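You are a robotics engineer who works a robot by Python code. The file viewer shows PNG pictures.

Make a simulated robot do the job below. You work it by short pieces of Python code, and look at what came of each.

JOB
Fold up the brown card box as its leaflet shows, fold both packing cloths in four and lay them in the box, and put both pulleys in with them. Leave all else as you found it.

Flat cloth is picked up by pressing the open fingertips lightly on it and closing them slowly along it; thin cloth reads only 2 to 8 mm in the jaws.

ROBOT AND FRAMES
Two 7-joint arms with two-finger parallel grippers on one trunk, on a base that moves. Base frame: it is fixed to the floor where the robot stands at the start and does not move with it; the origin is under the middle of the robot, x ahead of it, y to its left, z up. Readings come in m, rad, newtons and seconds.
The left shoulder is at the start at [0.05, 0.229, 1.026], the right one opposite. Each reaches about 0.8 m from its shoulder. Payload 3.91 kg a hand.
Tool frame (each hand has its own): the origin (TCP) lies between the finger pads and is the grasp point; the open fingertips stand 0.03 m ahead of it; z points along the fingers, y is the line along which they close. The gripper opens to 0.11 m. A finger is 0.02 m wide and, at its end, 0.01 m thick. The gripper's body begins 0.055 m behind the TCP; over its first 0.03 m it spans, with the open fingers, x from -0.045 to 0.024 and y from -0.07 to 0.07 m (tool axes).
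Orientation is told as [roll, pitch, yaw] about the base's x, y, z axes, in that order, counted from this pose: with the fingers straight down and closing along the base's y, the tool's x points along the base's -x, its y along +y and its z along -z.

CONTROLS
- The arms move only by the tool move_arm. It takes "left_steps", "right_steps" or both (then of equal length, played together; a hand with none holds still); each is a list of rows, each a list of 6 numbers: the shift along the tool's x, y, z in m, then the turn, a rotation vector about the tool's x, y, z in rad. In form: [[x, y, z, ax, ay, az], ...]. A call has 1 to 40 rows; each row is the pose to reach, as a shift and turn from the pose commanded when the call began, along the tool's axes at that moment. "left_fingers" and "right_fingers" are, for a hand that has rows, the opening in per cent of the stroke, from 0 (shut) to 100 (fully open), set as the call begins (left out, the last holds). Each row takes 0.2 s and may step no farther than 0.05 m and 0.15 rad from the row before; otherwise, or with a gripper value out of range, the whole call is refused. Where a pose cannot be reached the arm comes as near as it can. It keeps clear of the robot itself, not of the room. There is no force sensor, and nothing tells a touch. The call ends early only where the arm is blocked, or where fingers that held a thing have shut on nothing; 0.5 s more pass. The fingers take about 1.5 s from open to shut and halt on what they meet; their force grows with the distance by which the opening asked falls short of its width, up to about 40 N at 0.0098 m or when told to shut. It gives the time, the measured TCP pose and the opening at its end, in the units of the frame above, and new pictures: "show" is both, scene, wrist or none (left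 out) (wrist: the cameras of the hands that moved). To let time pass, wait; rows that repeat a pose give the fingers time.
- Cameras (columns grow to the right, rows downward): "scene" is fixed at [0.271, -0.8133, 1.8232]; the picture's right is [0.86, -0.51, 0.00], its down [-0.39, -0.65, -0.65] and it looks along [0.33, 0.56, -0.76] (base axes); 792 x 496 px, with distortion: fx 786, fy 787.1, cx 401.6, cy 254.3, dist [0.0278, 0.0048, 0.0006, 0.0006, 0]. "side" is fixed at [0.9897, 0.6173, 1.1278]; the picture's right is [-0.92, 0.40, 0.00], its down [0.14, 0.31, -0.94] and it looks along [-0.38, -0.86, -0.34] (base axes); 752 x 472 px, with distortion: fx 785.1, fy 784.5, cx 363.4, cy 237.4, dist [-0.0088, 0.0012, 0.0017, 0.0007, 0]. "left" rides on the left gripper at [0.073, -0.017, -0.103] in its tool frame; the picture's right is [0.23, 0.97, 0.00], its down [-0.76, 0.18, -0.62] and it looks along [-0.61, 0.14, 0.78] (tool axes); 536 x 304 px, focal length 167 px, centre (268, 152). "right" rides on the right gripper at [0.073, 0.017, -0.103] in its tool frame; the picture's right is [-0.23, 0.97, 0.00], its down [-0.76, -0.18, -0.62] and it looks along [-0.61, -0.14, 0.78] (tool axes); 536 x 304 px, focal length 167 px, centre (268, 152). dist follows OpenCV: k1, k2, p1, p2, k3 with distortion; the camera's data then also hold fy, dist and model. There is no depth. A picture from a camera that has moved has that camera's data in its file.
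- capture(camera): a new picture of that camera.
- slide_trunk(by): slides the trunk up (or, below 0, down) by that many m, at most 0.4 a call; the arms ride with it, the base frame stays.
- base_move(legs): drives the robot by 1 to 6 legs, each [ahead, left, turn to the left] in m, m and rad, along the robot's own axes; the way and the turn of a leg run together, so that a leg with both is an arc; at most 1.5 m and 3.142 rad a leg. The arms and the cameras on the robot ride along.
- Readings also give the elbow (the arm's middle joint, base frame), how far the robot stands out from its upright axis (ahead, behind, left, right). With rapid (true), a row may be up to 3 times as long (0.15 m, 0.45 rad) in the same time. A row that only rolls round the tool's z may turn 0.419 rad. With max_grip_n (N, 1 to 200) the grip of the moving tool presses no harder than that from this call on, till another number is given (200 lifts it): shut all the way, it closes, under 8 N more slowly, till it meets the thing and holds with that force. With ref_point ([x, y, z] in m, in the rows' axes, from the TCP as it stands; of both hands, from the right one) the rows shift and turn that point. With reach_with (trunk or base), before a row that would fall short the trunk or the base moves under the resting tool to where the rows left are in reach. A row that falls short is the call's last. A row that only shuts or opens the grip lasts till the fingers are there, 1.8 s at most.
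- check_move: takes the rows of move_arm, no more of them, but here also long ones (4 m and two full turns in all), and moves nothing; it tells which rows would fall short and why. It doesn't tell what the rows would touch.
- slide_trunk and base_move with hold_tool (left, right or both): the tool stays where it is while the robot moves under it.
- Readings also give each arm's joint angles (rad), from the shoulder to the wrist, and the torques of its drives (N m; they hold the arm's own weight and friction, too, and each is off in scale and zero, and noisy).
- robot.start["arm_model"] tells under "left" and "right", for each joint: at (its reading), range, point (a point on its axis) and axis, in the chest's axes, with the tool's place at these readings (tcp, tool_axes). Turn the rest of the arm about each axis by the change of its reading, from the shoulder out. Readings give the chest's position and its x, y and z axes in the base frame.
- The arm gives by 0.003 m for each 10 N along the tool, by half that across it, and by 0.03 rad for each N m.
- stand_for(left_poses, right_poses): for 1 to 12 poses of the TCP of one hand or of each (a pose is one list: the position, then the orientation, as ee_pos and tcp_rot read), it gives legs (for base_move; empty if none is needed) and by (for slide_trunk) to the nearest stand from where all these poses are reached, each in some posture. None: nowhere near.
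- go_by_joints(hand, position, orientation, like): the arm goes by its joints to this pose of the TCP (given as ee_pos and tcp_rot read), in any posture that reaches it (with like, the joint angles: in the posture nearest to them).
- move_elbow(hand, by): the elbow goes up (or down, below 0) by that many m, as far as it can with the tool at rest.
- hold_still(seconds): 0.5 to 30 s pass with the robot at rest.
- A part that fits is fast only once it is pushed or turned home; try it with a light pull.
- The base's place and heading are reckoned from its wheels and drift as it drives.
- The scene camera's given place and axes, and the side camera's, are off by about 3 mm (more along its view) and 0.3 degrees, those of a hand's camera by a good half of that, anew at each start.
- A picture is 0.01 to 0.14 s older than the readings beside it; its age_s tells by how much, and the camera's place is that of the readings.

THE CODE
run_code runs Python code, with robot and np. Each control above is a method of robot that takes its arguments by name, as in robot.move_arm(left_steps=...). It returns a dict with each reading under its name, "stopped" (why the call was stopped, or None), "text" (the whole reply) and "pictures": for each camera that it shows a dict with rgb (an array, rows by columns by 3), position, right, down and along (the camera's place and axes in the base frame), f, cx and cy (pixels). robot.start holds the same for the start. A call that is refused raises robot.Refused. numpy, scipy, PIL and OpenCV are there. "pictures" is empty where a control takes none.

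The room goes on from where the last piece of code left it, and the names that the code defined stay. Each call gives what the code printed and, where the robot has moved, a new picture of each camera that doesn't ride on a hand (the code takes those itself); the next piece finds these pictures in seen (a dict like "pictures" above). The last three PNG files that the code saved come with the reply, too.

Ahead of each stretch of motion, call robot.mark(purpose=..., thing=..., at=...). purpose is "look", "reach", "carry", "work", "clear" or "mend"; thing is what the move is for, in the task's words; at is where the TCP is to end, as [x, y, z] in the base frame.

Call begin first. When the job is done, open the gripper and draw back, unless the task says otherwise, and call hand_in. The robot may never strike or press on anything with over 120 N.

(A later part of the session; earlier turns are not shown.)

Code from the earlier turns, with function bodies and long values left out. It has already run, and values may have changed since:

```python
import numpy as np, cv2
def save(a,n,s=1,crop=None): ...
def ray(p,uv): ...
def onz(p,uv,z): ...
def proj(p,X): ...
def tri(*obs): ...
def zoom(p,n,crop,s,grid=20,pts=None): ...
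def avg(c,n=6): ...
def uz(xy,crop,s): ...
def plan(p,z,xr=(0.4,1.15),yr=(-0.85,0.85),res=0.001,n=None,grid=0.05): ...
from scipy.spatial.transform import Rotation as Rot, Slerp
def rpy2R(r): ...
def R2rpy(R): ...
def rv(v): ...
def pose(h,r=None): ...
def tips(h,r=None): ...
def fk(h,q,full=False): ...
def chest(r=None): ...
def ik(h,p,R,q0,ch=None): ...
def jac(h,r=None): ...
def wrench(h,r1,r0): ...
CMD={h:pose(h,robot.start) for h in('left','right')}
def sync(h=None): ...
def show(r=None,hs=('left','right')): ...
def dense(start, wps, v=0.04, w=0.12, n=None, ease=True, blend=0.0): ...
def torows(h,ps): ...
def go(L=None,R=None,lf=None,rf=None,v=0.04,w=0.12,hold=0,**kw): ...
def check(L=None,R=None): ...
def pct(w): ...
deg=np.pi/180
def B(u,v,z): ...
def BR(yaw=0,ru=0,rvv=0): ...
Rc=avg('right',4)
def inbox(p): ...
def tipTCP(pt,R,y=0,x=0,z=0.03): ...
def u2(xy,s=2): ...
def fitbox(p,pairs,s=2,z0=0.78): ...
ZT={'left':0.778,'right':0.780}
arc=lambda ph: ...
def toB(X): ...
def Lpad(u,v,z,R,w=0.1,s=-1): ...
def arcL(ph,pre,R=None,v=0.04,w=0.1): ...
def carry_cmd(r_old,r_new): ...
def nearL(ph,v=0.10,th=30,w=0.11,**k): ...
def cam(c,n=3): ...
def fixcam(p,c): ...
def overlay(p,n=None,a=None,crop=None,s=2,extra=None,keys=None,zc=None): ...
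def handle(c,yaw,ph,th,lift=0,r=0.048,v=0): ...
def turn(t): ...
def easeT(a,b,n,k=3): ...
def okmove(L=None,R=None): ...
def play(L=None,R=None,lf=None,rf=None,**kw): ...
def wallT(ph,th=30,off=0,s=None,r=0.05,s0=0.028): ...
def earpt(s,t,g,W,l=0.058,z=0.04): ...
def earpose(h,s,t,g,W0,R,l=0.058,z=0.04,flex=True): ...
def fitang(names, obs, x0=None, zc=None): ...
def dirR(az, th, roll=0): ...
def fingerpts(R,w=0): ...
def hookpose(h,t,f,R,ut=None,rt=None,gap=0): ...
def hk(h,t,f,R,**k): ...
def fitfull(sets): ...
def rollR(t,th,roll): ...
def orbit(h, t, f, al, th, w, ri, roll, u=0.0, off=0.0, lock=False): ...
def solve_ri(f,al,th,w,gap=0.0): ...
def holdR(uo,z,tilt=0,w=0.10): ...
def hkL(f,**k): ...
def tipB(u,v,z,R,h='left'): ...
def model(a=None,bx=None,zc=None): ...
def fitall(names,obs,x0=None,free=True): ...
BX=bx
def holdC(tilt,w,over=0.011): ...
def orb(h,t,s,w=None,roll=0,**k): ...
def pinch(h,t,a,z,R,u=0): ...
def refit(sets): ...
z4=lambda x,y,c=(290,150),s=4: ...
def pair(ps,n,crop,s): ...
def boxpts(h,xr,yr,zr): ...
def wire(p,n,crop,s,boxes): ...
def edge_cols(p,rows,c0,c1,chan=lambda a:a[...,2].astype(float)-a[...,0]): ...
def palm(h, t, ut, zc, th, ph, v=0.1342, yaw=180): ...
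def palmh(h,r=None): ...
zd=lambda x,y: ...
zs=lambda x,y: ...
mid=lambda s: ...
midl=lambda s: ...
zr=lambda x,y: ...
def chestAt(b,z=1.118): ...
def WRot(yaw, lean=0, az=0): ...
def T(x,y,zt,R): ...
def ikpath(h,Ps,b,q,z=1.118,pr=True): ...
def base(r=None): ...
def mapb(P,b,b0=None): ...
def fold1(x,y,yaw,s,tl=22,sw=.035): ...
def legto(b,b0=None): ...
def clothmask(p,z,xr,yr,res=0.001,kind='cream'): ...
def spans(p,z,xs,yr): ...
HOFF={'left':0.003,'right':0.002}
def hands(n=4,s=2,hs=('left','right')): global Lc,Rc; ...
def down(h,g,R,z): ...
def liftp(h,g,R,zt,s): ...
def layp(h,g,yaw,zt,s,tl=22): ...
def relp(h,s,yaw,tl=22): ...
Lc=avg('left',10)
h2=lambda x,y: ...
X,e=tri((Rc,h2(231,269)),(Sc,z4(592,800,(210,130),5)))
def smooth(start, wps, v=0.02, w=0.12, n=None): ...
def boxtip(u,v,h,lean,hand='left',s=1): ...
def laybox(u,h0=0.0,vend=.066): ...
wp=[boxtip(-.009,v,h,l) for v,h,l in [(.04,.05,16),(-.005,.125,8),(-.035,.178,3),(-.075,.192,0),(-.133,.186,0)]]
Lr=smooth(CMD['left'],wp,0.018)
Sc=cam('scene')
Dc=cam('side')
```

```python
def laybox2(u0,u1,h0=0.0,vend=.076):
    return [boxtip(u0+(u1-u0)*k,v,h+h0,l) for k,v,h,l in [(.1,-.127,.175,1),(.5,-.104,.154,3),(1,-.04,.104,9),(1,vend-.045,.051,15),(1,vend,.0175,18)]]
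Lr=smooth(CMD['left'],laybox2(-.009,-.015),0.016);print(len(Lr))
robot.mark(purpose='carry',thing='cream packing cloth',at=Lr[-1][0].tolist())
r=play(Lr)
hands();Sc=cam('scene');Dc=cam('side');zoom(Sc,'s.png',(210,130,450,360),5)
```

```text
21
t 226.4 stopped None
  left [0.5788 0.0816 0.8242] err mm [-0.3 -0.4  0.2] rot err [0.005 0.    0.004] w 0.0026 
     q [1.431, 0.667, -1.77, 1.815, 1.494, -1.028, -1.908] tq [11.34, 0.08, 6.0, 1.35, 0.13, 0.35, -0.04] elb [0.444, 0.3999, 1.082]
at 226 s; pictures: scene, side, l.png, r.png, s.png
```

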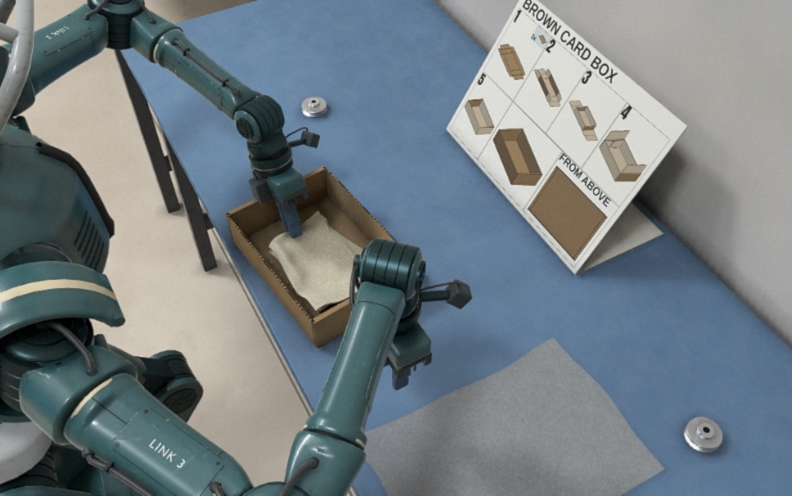

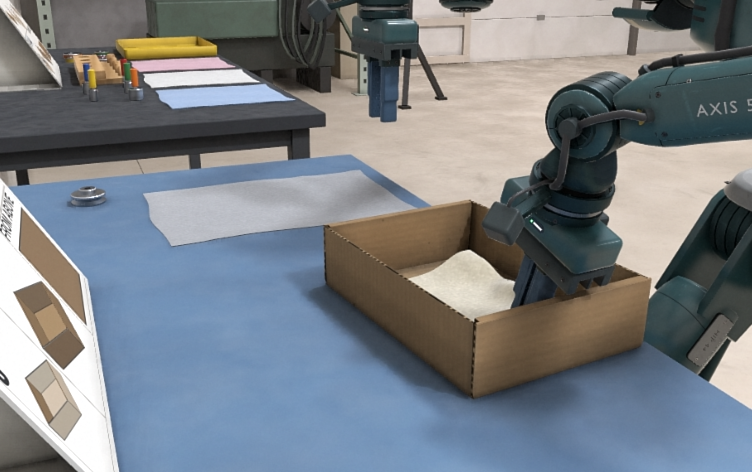

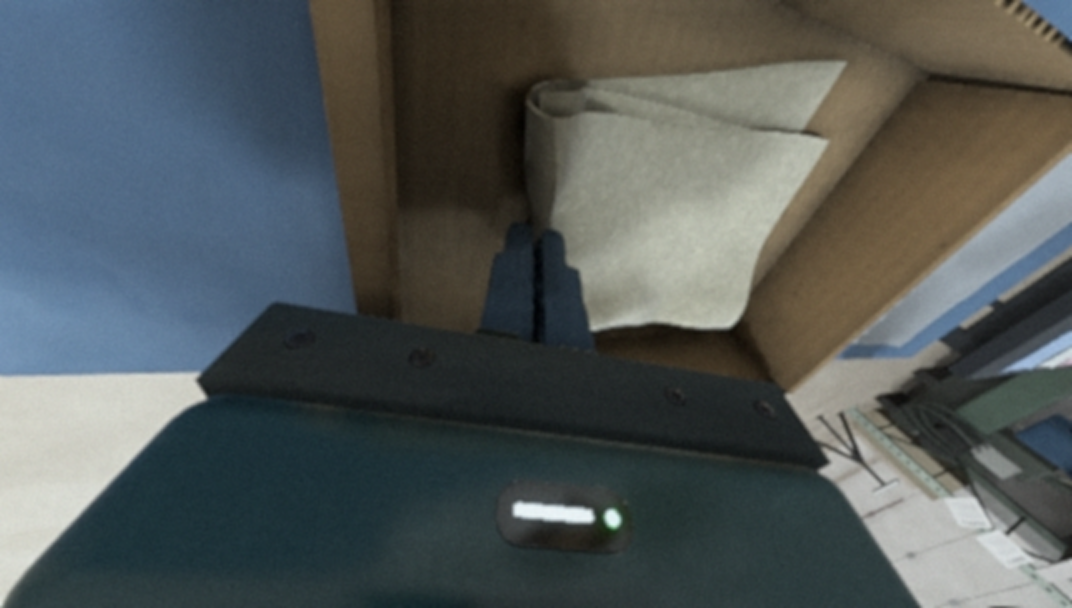

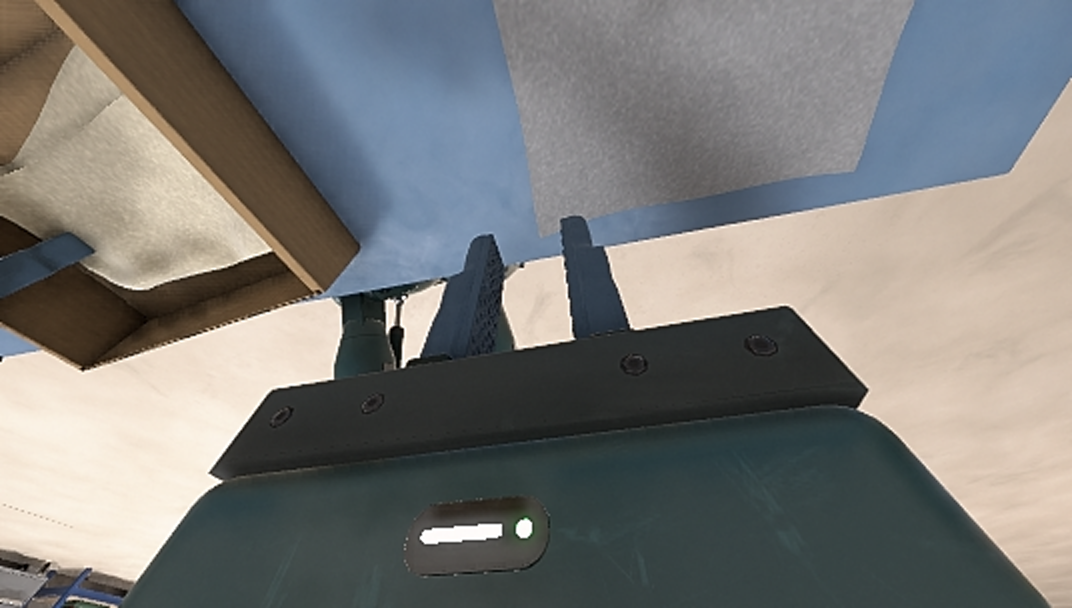

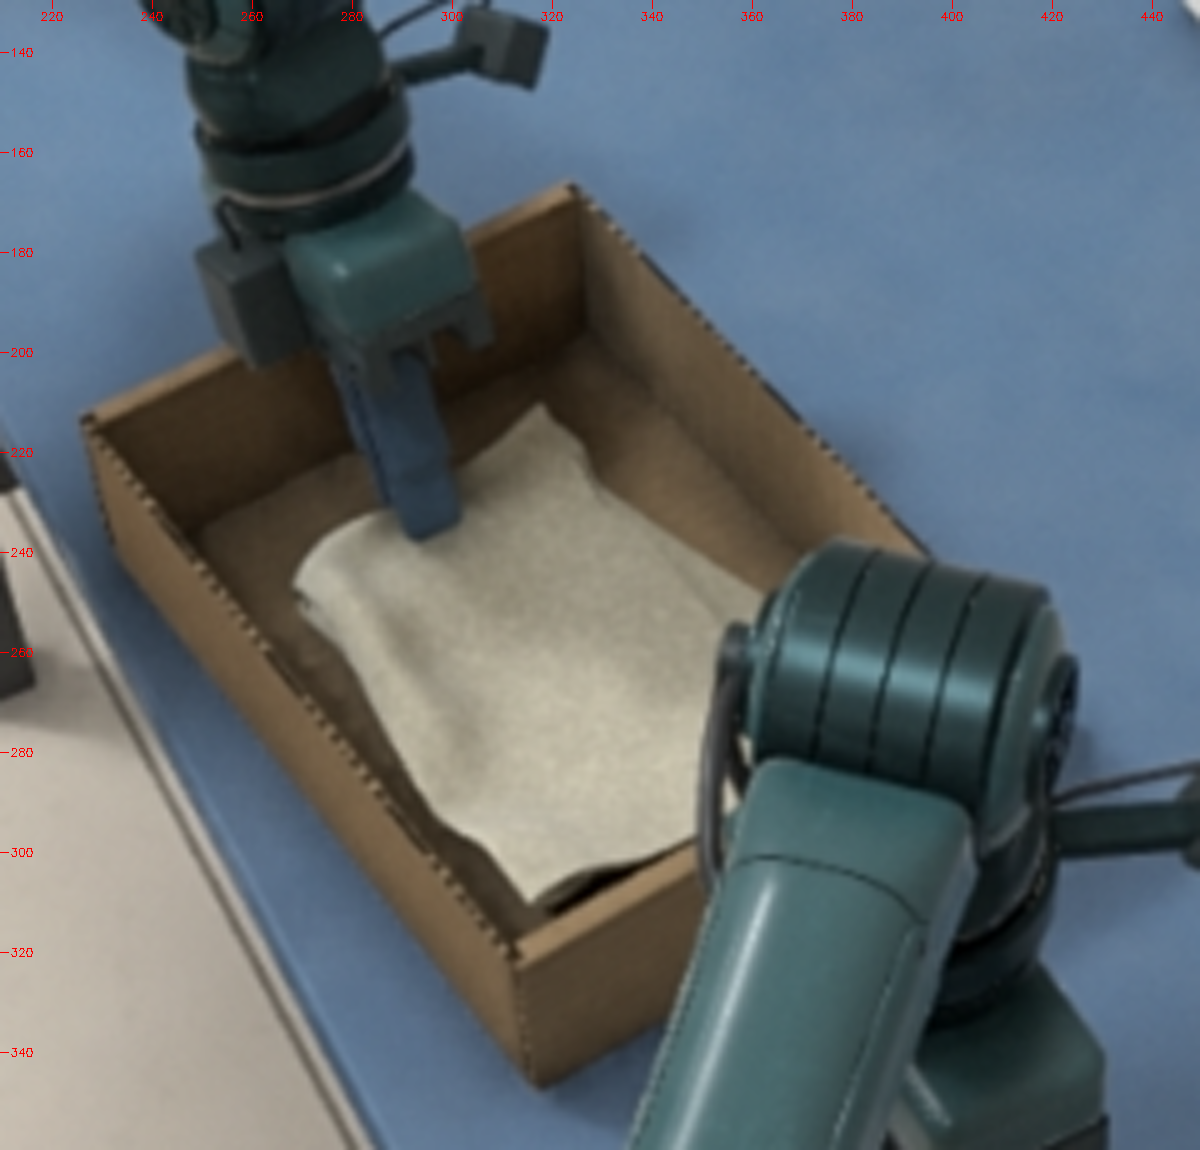

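```python
for n,q,z in(('bottom raw',h2(846,62),.783),('top raw',h2(829,140),.787),('top crease',h2(735,328),.795),('fold raw',h2(530,95),.80)): print(n,toB(onz(Lc,q,z)).round(4))
zs2=lambda x,y:z4(x,y,(210,130),5)
print(toB(tri((Lc,h2(735,328)),(Sc,zs2(532,903)))[0]).round(4))
print(toB(tri((Lc,h2(535,95)),(Sc,zs2(541,404)))[0]).round(4))
Lc=avg('left',10);Lc['position']=np.array(Lc['position'])+pose('left')[1][:,1]*HOFF['left']
zoom(Lc,'l.png',(250,10,450,180),6,grid=10)
plan(Lc,0.786,(0.48,0.73),(-0.16,0.15),0.0004,'p1.png');zoom(Dc,'d.png',(380,220,560,330),7)
```

```text
bottom raw [ 0.0815 -0.0606  0.783 ]
top raw [ 0.0521 -0.0789  0.787 ]
top crease [-0.0781 -0.1105  0.795 ]
fold raw [0.0427 0.0894 0.8   ]
[-0.0706 -0.0962  0.8024]
[0.0456 0.0882 0.8042]
at 226 s; pictures: l.png, p1.png, d.png
```

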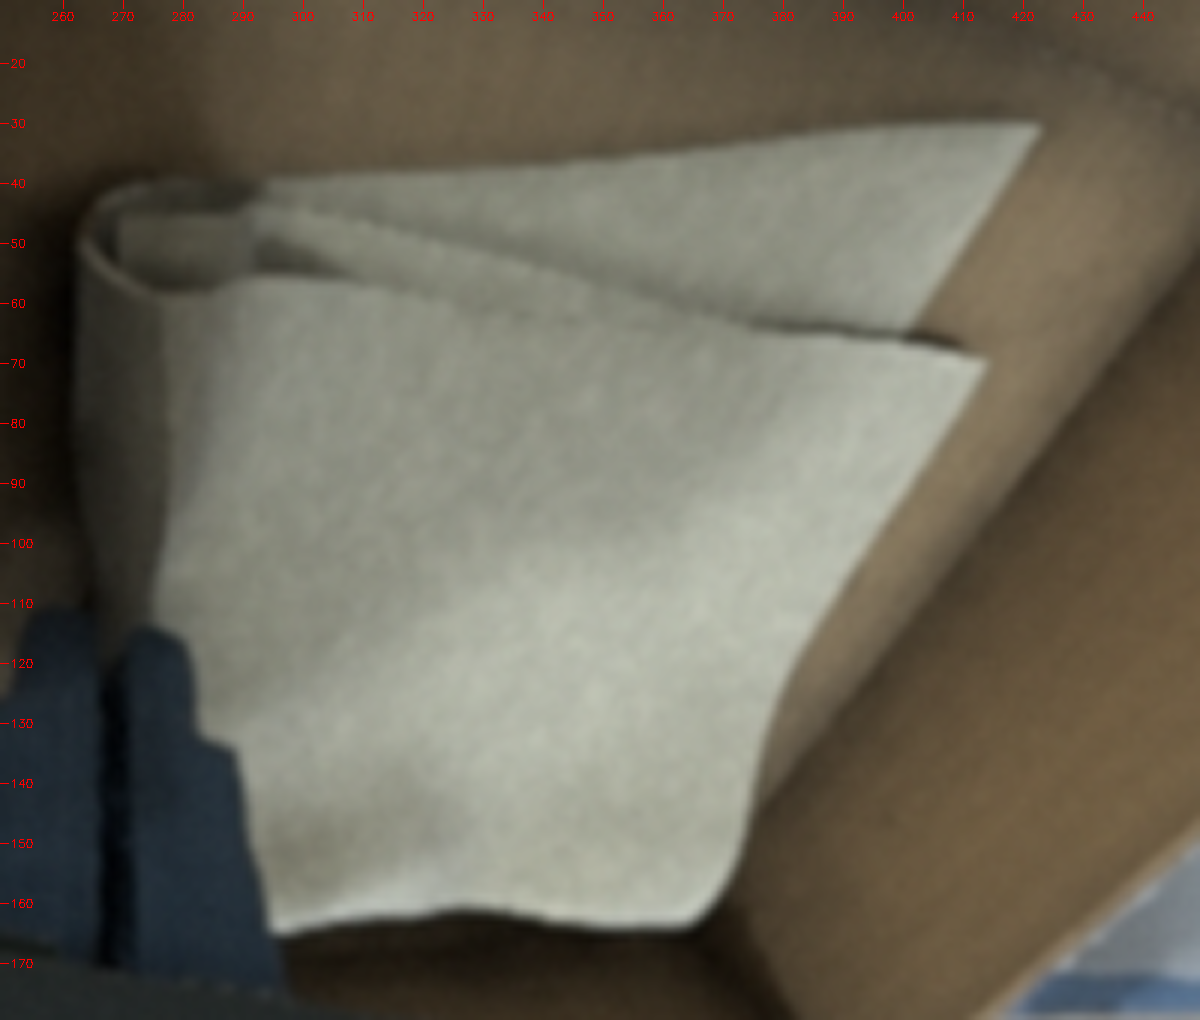

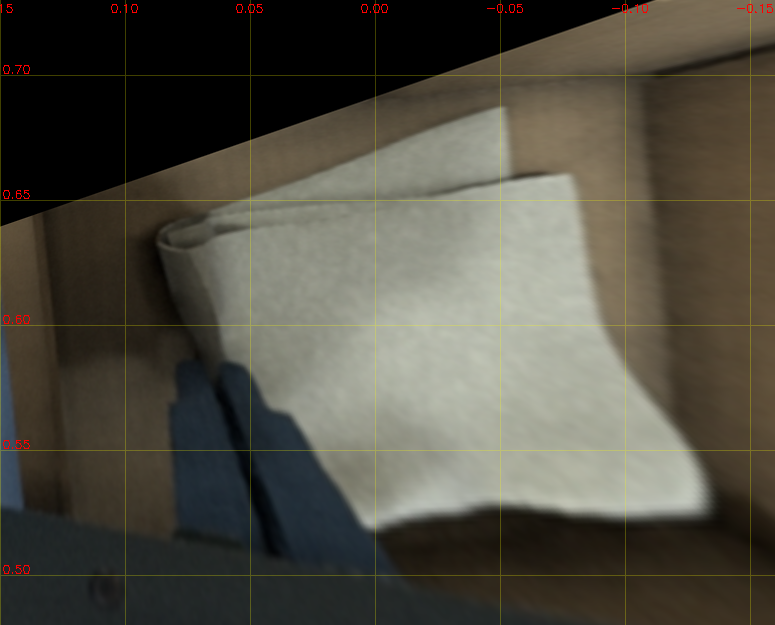

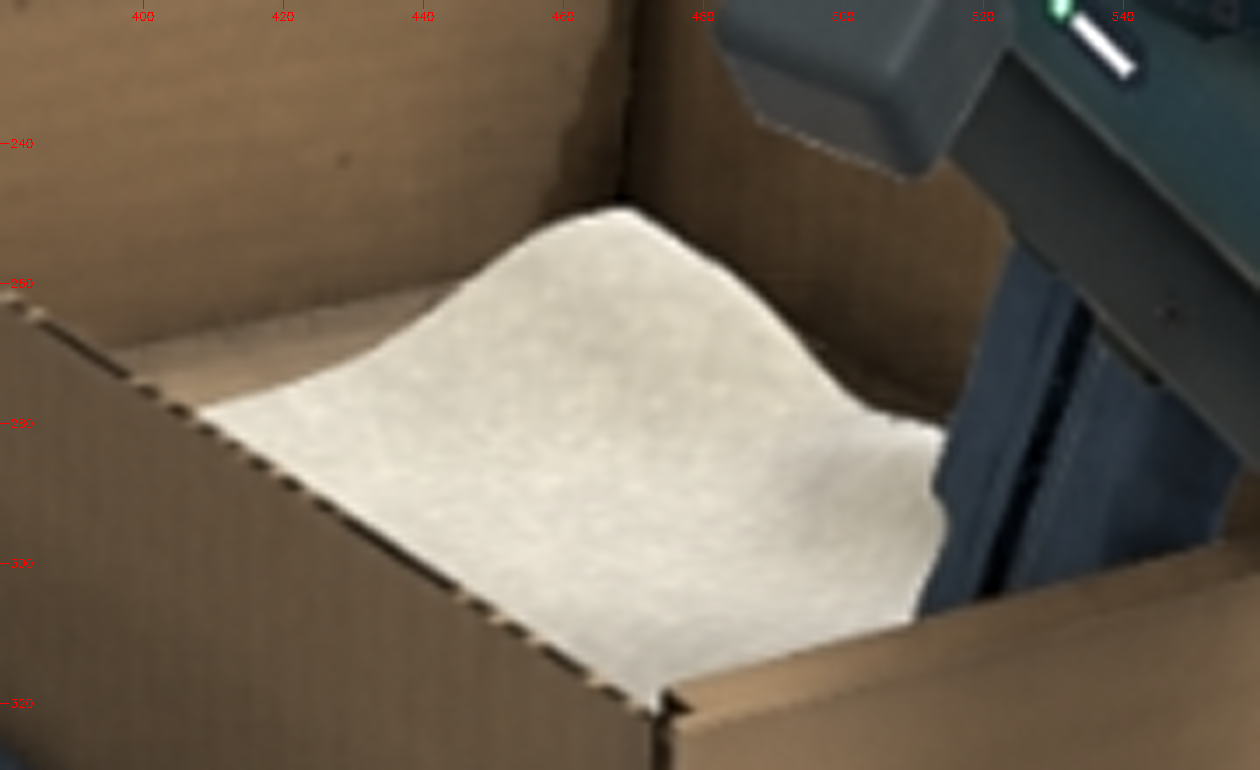

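```python
print(onz(Rc,h2(541,237),.782).round(4),onz(Rc,h2(857,171),.782).round(4))
B2=np.array([0.20,-0.285,-25*deg])
PL=mapb(T(.792,-.453,.895,WRot(178.5)),B2);PR=mapb(T(.538,-.447,.895,WRot(178.5)),B2);print(PL[0],PR[0])
La=[boxtip(-.015,v,h,l) for v,h,l in [(.077,.020,18),(.083,.028,17),(.087,.045,14)]]
Lr=La+smooth(La[-1],[boxtip(-.005,.088,.09,8),boxtip(.06,.088,.115,3),PL],0.03,0.12,n=13)
Rr=[CMD['right']]*4+dense(CMD['right'],[PR],0.04,0.12,n=12)
Lp=[mapb(P,B2) for P in fold1(.792,-.453,178.5,1)];Rp=[mapb(P,B2) for P in fold1(.538,-.447,178.5,1)]
ok=okmove(Lr+Lp,Rr+Rp);print(ok)
if ok[0]:
    robot.mark(purpose='clear',thing='cream packing cloth',at=PL[0].tolist())
    r=play(Lr,Rr,lf=pct(.022),rf=pct(.05))
    hands();Sc=cam('scene');Dc=cam('side');plan(Rc,0.788,(0.48,0.73),(-0.16,0.15),0.0004,'p1.png')
```

```text
[ 0.4912 -0.3127  0.782 ] [ 0.4908 -0.5673  0.782 ]
[0.75233556 0.09637372 0.925     ] [ 0.52021331 -0.00692805  0.925     ]
(True, 'every row is in reach')
t 230.1 stopped None
  left [0.7519 0.0957 0.9254] err mm [-0.4 -0.7  0.4] rot err [-0.002 -0.001 -0.001] w 0.0218 
     q [1.613, 0.182, -1.707, 0.834, 1.689, -1.503, -2.082] tq [15.82, 0.66, 3.86, 0.03, -0.04, 0.07, 0.06] elb [0.5, 0.2599, 1.1331]
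  right [ 0.5198 -0.0071  0.9251] err mm [-0.4 -0.2  0.1] rot err [-0.001  0.002  0.002] w 0.0503 
     q [1.365, 0.283, -1.381, 1.852, -1.724, 1.752, 1.121] tq [13.02, -0.39, 4.02, 1.45, -0.07, -0.12, -0.03] elb [0.491, -0.302, 1.064]
at 230 s; pictures: scene, side, l.png, r.png, p1.png
```

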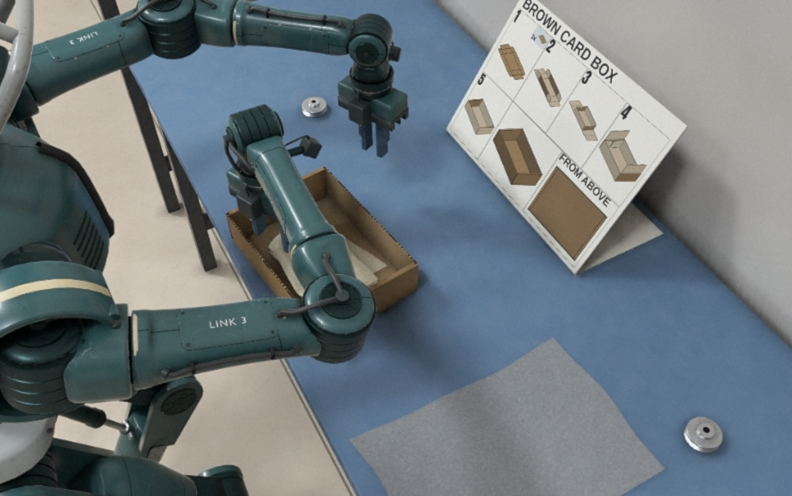

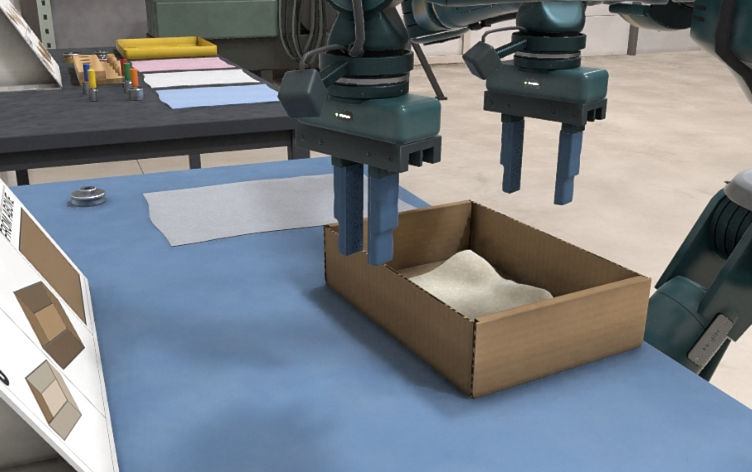

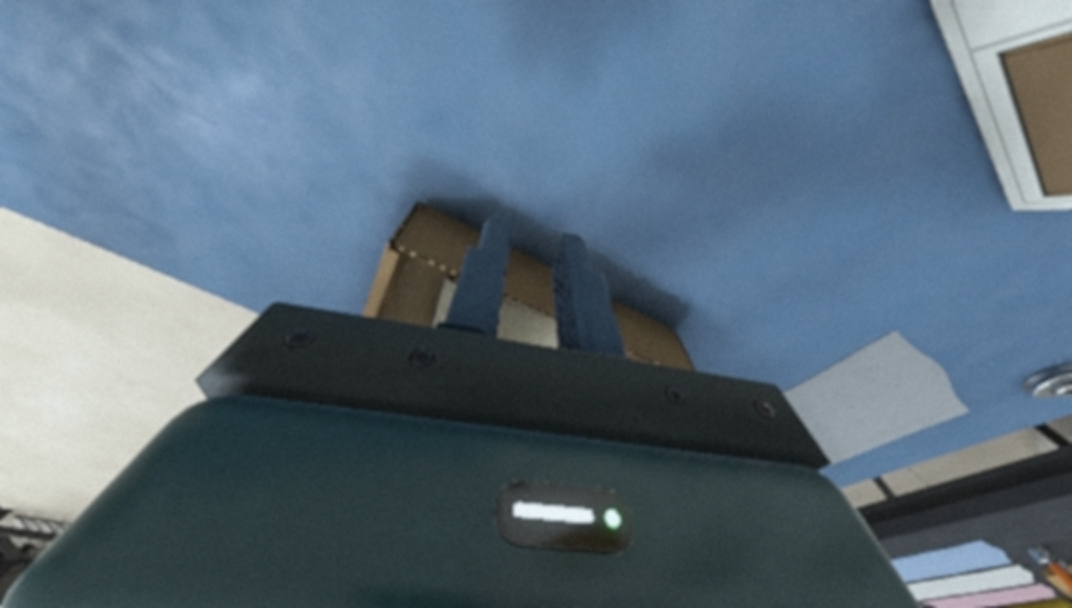

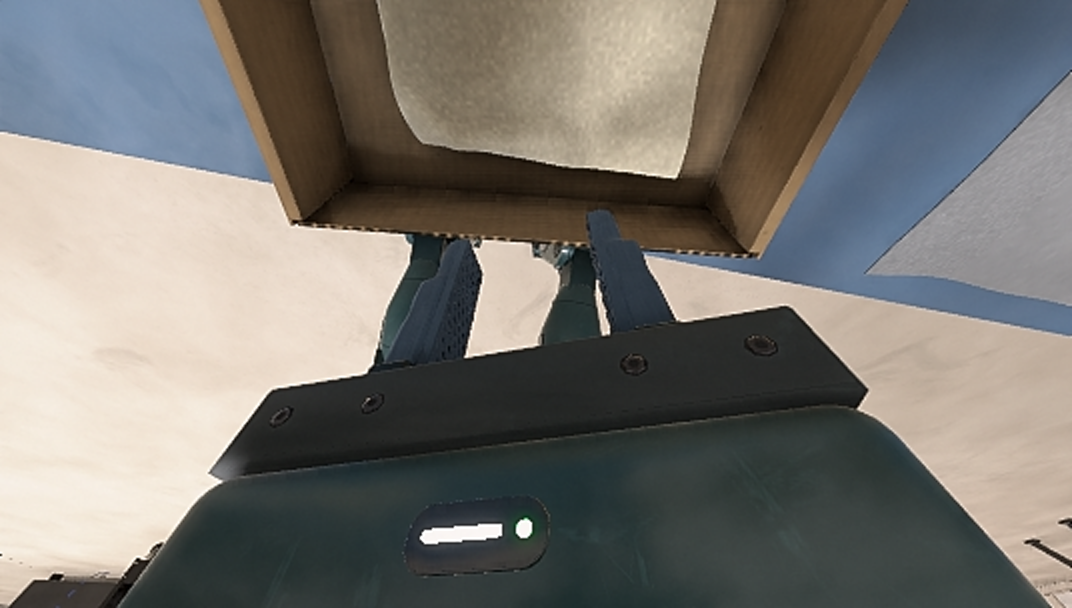

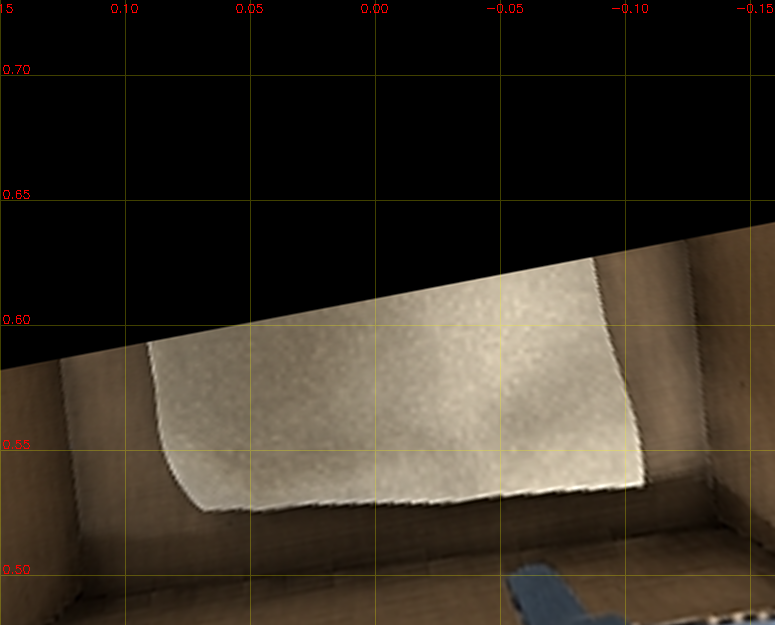

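```python
B2=np.array([0.205,-0.279,-25*deg])
robot.mark(purpose='reach',thing='grey packing cloth',at=[.543,-.441,.925])
last=robot.base_move(legs=[legto(B2)]);print(last['text']);sync()
hands()
plan(Lc,0.780,(0.60,0.98),(-0.66,-0.26),0.0005,'p1.png');plan(Rc,0.782,(0.42,0.76),(-0.64,-0.24),0.0005,'p2.png')
Sc=cam('scene',6);zoom(Sc,'s.png',(210,130,450,360),5)
```

```text
t: 233.0
left_ee_pos: [0.7964, -0.4481, 0.9256]
left_tcp_rot: [0.002, 0.002, 3.115]
left_gripper_width: 0.0218
left_joint angles: [1.614, 0.185, -1.707, 0.841, 1.688, -1.501, -2.08]
left_joint torques: [15.36, 0.45, 4.19, 0.0, 0.08, 0.05, 0.06]
left_elbow: [0.6389, -0.1918, 1.133]
right_ee_pos: [0.5421, -0.4429, 0.925]
right_tcp_rot: [-0.002, -0.002, 3.117]
right_gripper_width: 0.0503
right_joint angles: [1.363, 0.284, -1.379, 1.854, -1.724, 1.751, 1.121]
right_joint torques: [14.14, -0.95, 4.03, 1.01, -0.06, 0.09, -0.03]
right_elbow: [0.3899, -0.6972, 1.064]
trunk travel left (down, up): [-0.343, 0.16]
robot x, y, heading: [0.202, -0.2797, -0.443]
stands out: [0.7, 0.3, 0.33, 0.35]
chest position: [0.2019, -0.2802, 1.1227]
chest axes: [[0.9048, -0.4259, 0.0001], [0.4259, 0.9048, -0.0003], [0.0001, 0.0003, 1.0]]
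at 233 s; pictures: scene, side, p1.png, p2.png, s.png
```

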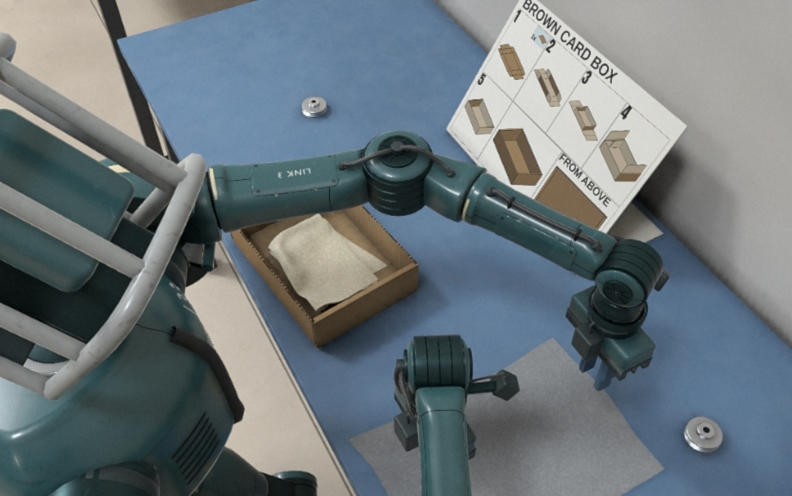

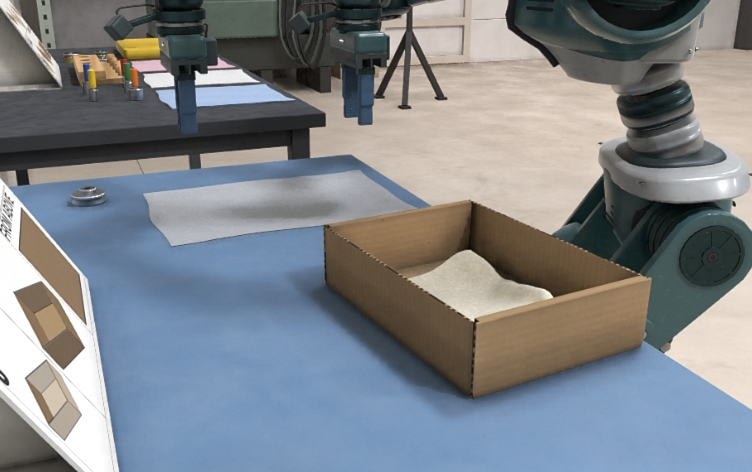

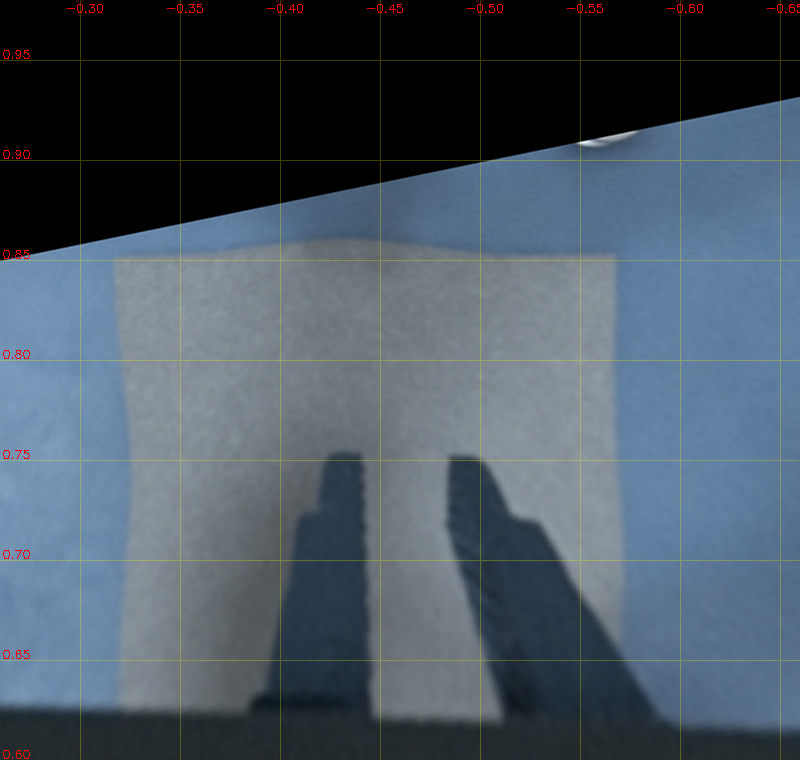

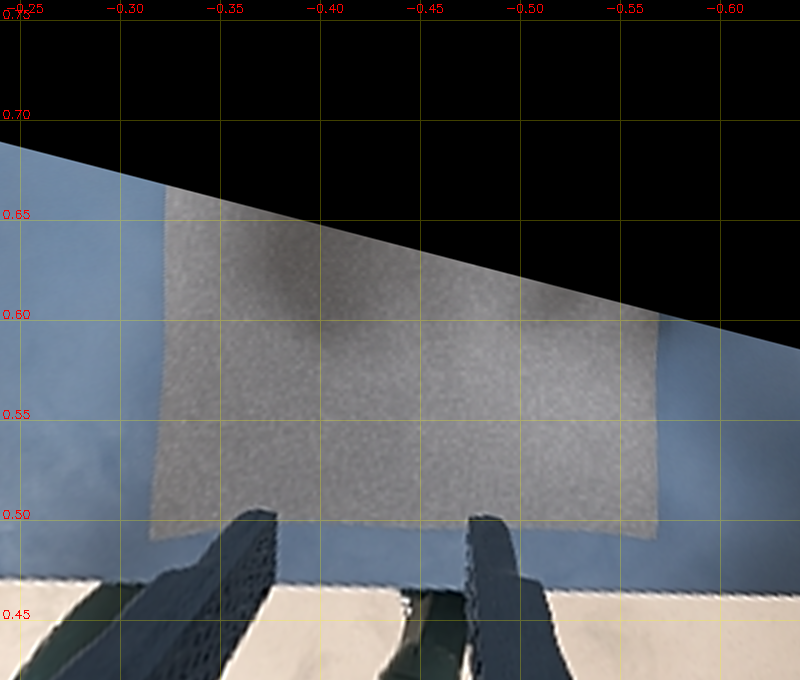

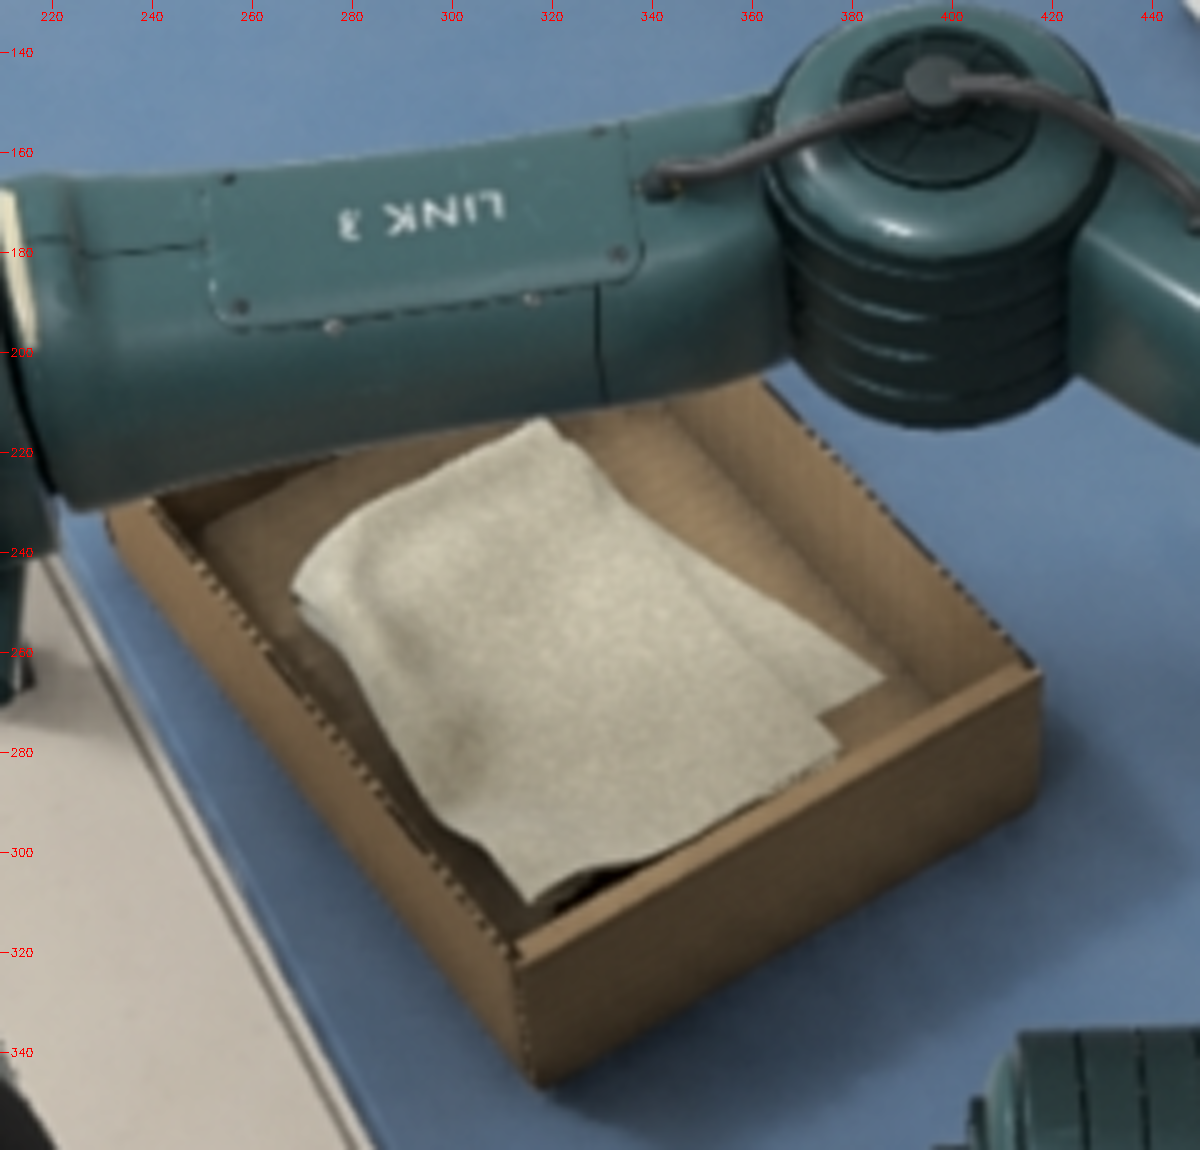

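```python
sl_=spans(Lc,.780,[.84,.82,.80,.78],(-.61,-.28));sr_=spans(Rc,.782,[.515,.53,.55,.57],(-.61,-.28));print(sl_.round(4));print(sr_.round(4))
gL=np.array([.799,sl_[:3,3].mean()]);gR=np.array([.549,sr_[:3,3].mean()]);RL=WRot(179.5);RR=WRot(179.5);print(gL,gR)
assert abs(gL[1]+.4435)<.004 and abs(gR[1]+.4435)<.004
robot.mark(purpose='reach',thing='grey packing cloth',at=[*gL,.807])
r=play(down('left',gL,RL,.8062),down('right',gR,RR,.809),lf=pct(.05))
eL=pose('left')[0][2]-CMD['left'][0][2];eR=pose('right')[0][2]-CMD['right'][0][2]
if 0.0013<eL<0.0055 and 0.0013<eR<0.0055:
    robot.mark(purpose='work',thing='grey packing cloth',at=[*gL,.807])
    r=play([CMD['left']]*14,[CMD['right']]*14,lf=0,rf=0,max_grip_n=7.5)
hands()
```

```text
[[ 0.84   -0.3173 -0.5678 -0.4425  0.2505]
 [ 0.82   -0.3183 -0.5678 -0.443   0.2495]
 [ 0.8    -0.3203 -0.5673 -0.4438  0.247 ]
 [ 0.78   -0.3228 -0.5668 -0.4448  0.244 ]]
[[ 0.515  -0.3158 -0.5688 -0.4423  0.253 ]
 [ 0.53   -0.3173 -0.5683 -0.4428  0.251 ]
 [ 0.55   -0.3193 -0.5678 -0.4435  0.2485]
 [ 0.57   -0.3213 -0.5678 -0.4445  0.2465]]
[ 0.799      -0.44308333] [ 0.549      -0.44283333]
t 234.7 stopped None
  left [ 0.7981 -0.4442  0.8086] err mm [-0.9 -1.1  2.4] rot err [-0.    -0.002  0.   ] w 0.0496 
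     q [1.414, 0.129, -1.758, 0.703, 1.627, -1.318, -2.128] tq [13.81, -0.1, 2.54, -0.5, 0.18, 0.2, 0.0] elb [0.6301, -0.2058, 1.072]
  right [ 0.5489 -0.4434  0.812 ] err mm [-0.1 -0.6  3. ] rot err [ 0.002 -0.     0.   ] w 0.0503 
     q [1.194, 0.281, -1.541, 1.742, -1.939, 1.557, 1.026] tq [10.62, -1.06, 2.78, 1.13, -0.15, -0.34, -0.08] elb [0.3772, -0.69, 1.0128]
t 240.9 stopped None
  left [ 0.7992 -0.4436  0.8085] err mm [ 0.2 -0.5  2.3] rot err [0.    0.    0.002] w 0.0022 
     q [1.412, 0.129, -1.751, 0.698, 1.623, -1.323, -2.131] tq [13.58, -0.04, 2.9, 0.09, 0.18, -0.17, 0.0] elb [0.63, -0.2071, 1.0709]
  right [ 0.5494 -0.4434  0.8121] err mm [ 0.4 -0.6  3.1] rot err [ 0.002 -0.007  0.002] w 0.0022 
     q [1.194, 0.283, -1.541, 1.749, -1.944, 1.555, 1.03] tq [11.06, -0.44, 2.45, 1.34, -0.15, 0.16, -0.07] elb [0.3759, -0.69, 1.0129]
at 241 s; pictures: scene, side, l.png, r.png
```

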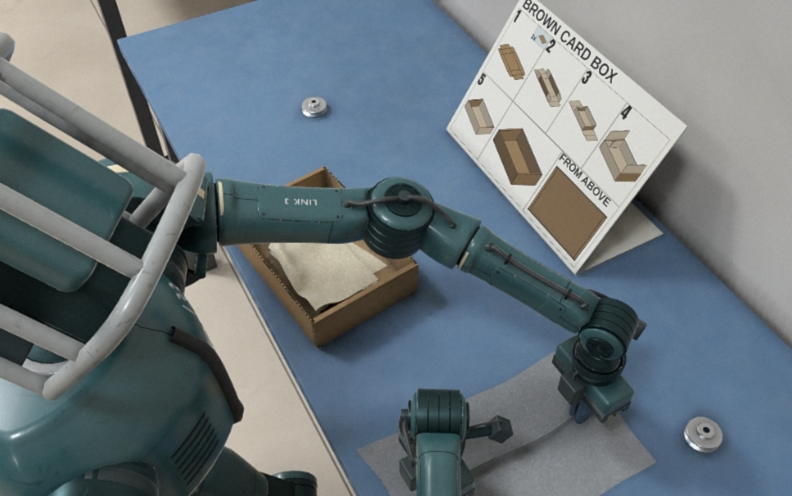

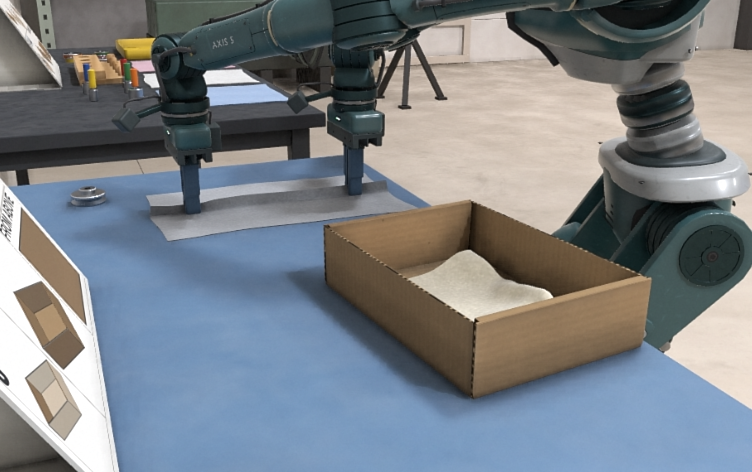

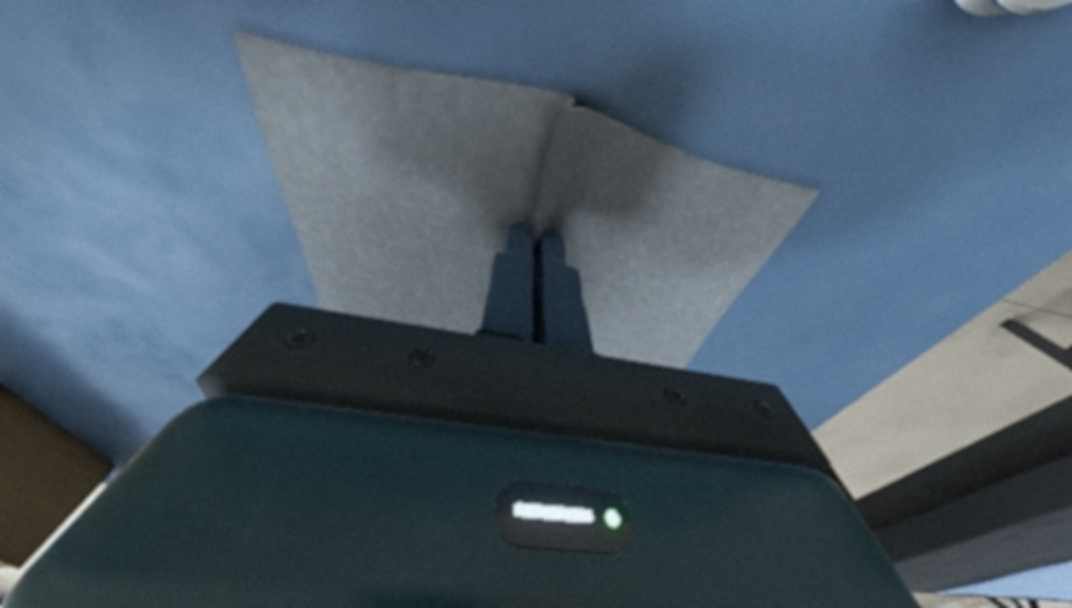

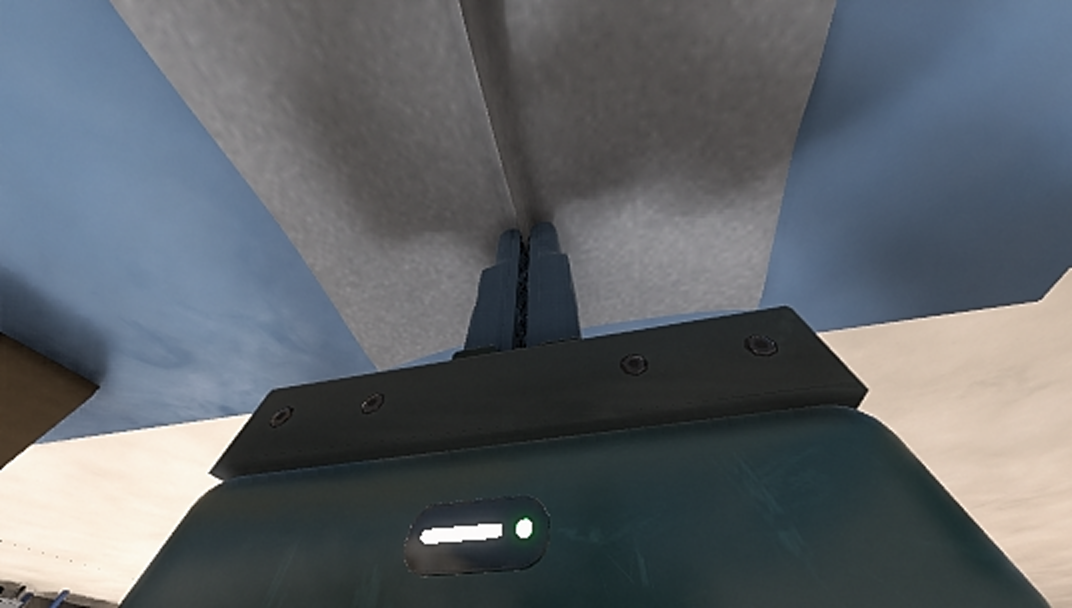

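```python
print(spans(Lc,.7785,[.83,.80],(-.59,-.30)).round(4),spans(Rc,.782,[.55,.58],(-.59,-.30)).round(4))
La=liftp('left',gL,RL,.900,-1);Ra=liftp('right',gR,RR,.903,-1)
sv=dict(CMD);CMD['left']=La[-1];CMD['right']=Ra[-1]
Lb=layp('left',gL,179.5,.7775,1);Rb=layp('right',gR,179.5,.781,1)
CMD.update(sv)
robot.mark(purpose='work',thing='grey packing cloth',at=Lb[-1][0].tolist())
r=play(La+[La[-1]]+Lb,Ra+[Ra[-1]]+Rb,lf=0,rf=0,max_grip_n=15)
hands();Dc=cam('side');zoom(Dc,'d.png',(120,130,460,290),4)
```

```text
[[ 0.83   -0.3392 -0.5543 -0.4468  0.215 ]
 [ 0.8    -0.3412 -0.5533 -0.4472  0.212 ]] [[ 0.55   -0.3378 -0.5488 -0.4433  0.211 ]
 [ 0.58   -0.3402 -0.5498 -0.445   0.2095]]
t 246.4 stopped None
  left [ 0.7992 -0.3313  0.8177] err mm [ 0.2 -0.5  0.4] rot err [ 0.001 -0.004  0.002] w 0.0022 
     q [1.354, 0.754, -1.642, 1.358, 1.674, -0.995, -2.173] tq [12.84, 1.22, 6.03, 1.06, 0.08, 0.52, 0.0] elb [0.6399, -0.016, 1.0689]
  right [ 0.5491 -0.3316  0.8209] err mm [ 0.1 -1.   0.1] rot err [ 0.004  0.    -0.   ] w 0.0022 
     q [1.374, -0.272, -1.801, 1.431, -1.838, 1.738, 1.314] tq [12.2, -1.4, 3.92, 1.73, 0.05, 0.6, 0.01] elb [0.452, -0.5388, 1.06]
at 246 s; pictures: scene, side, l.png, r.png, d.png
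```

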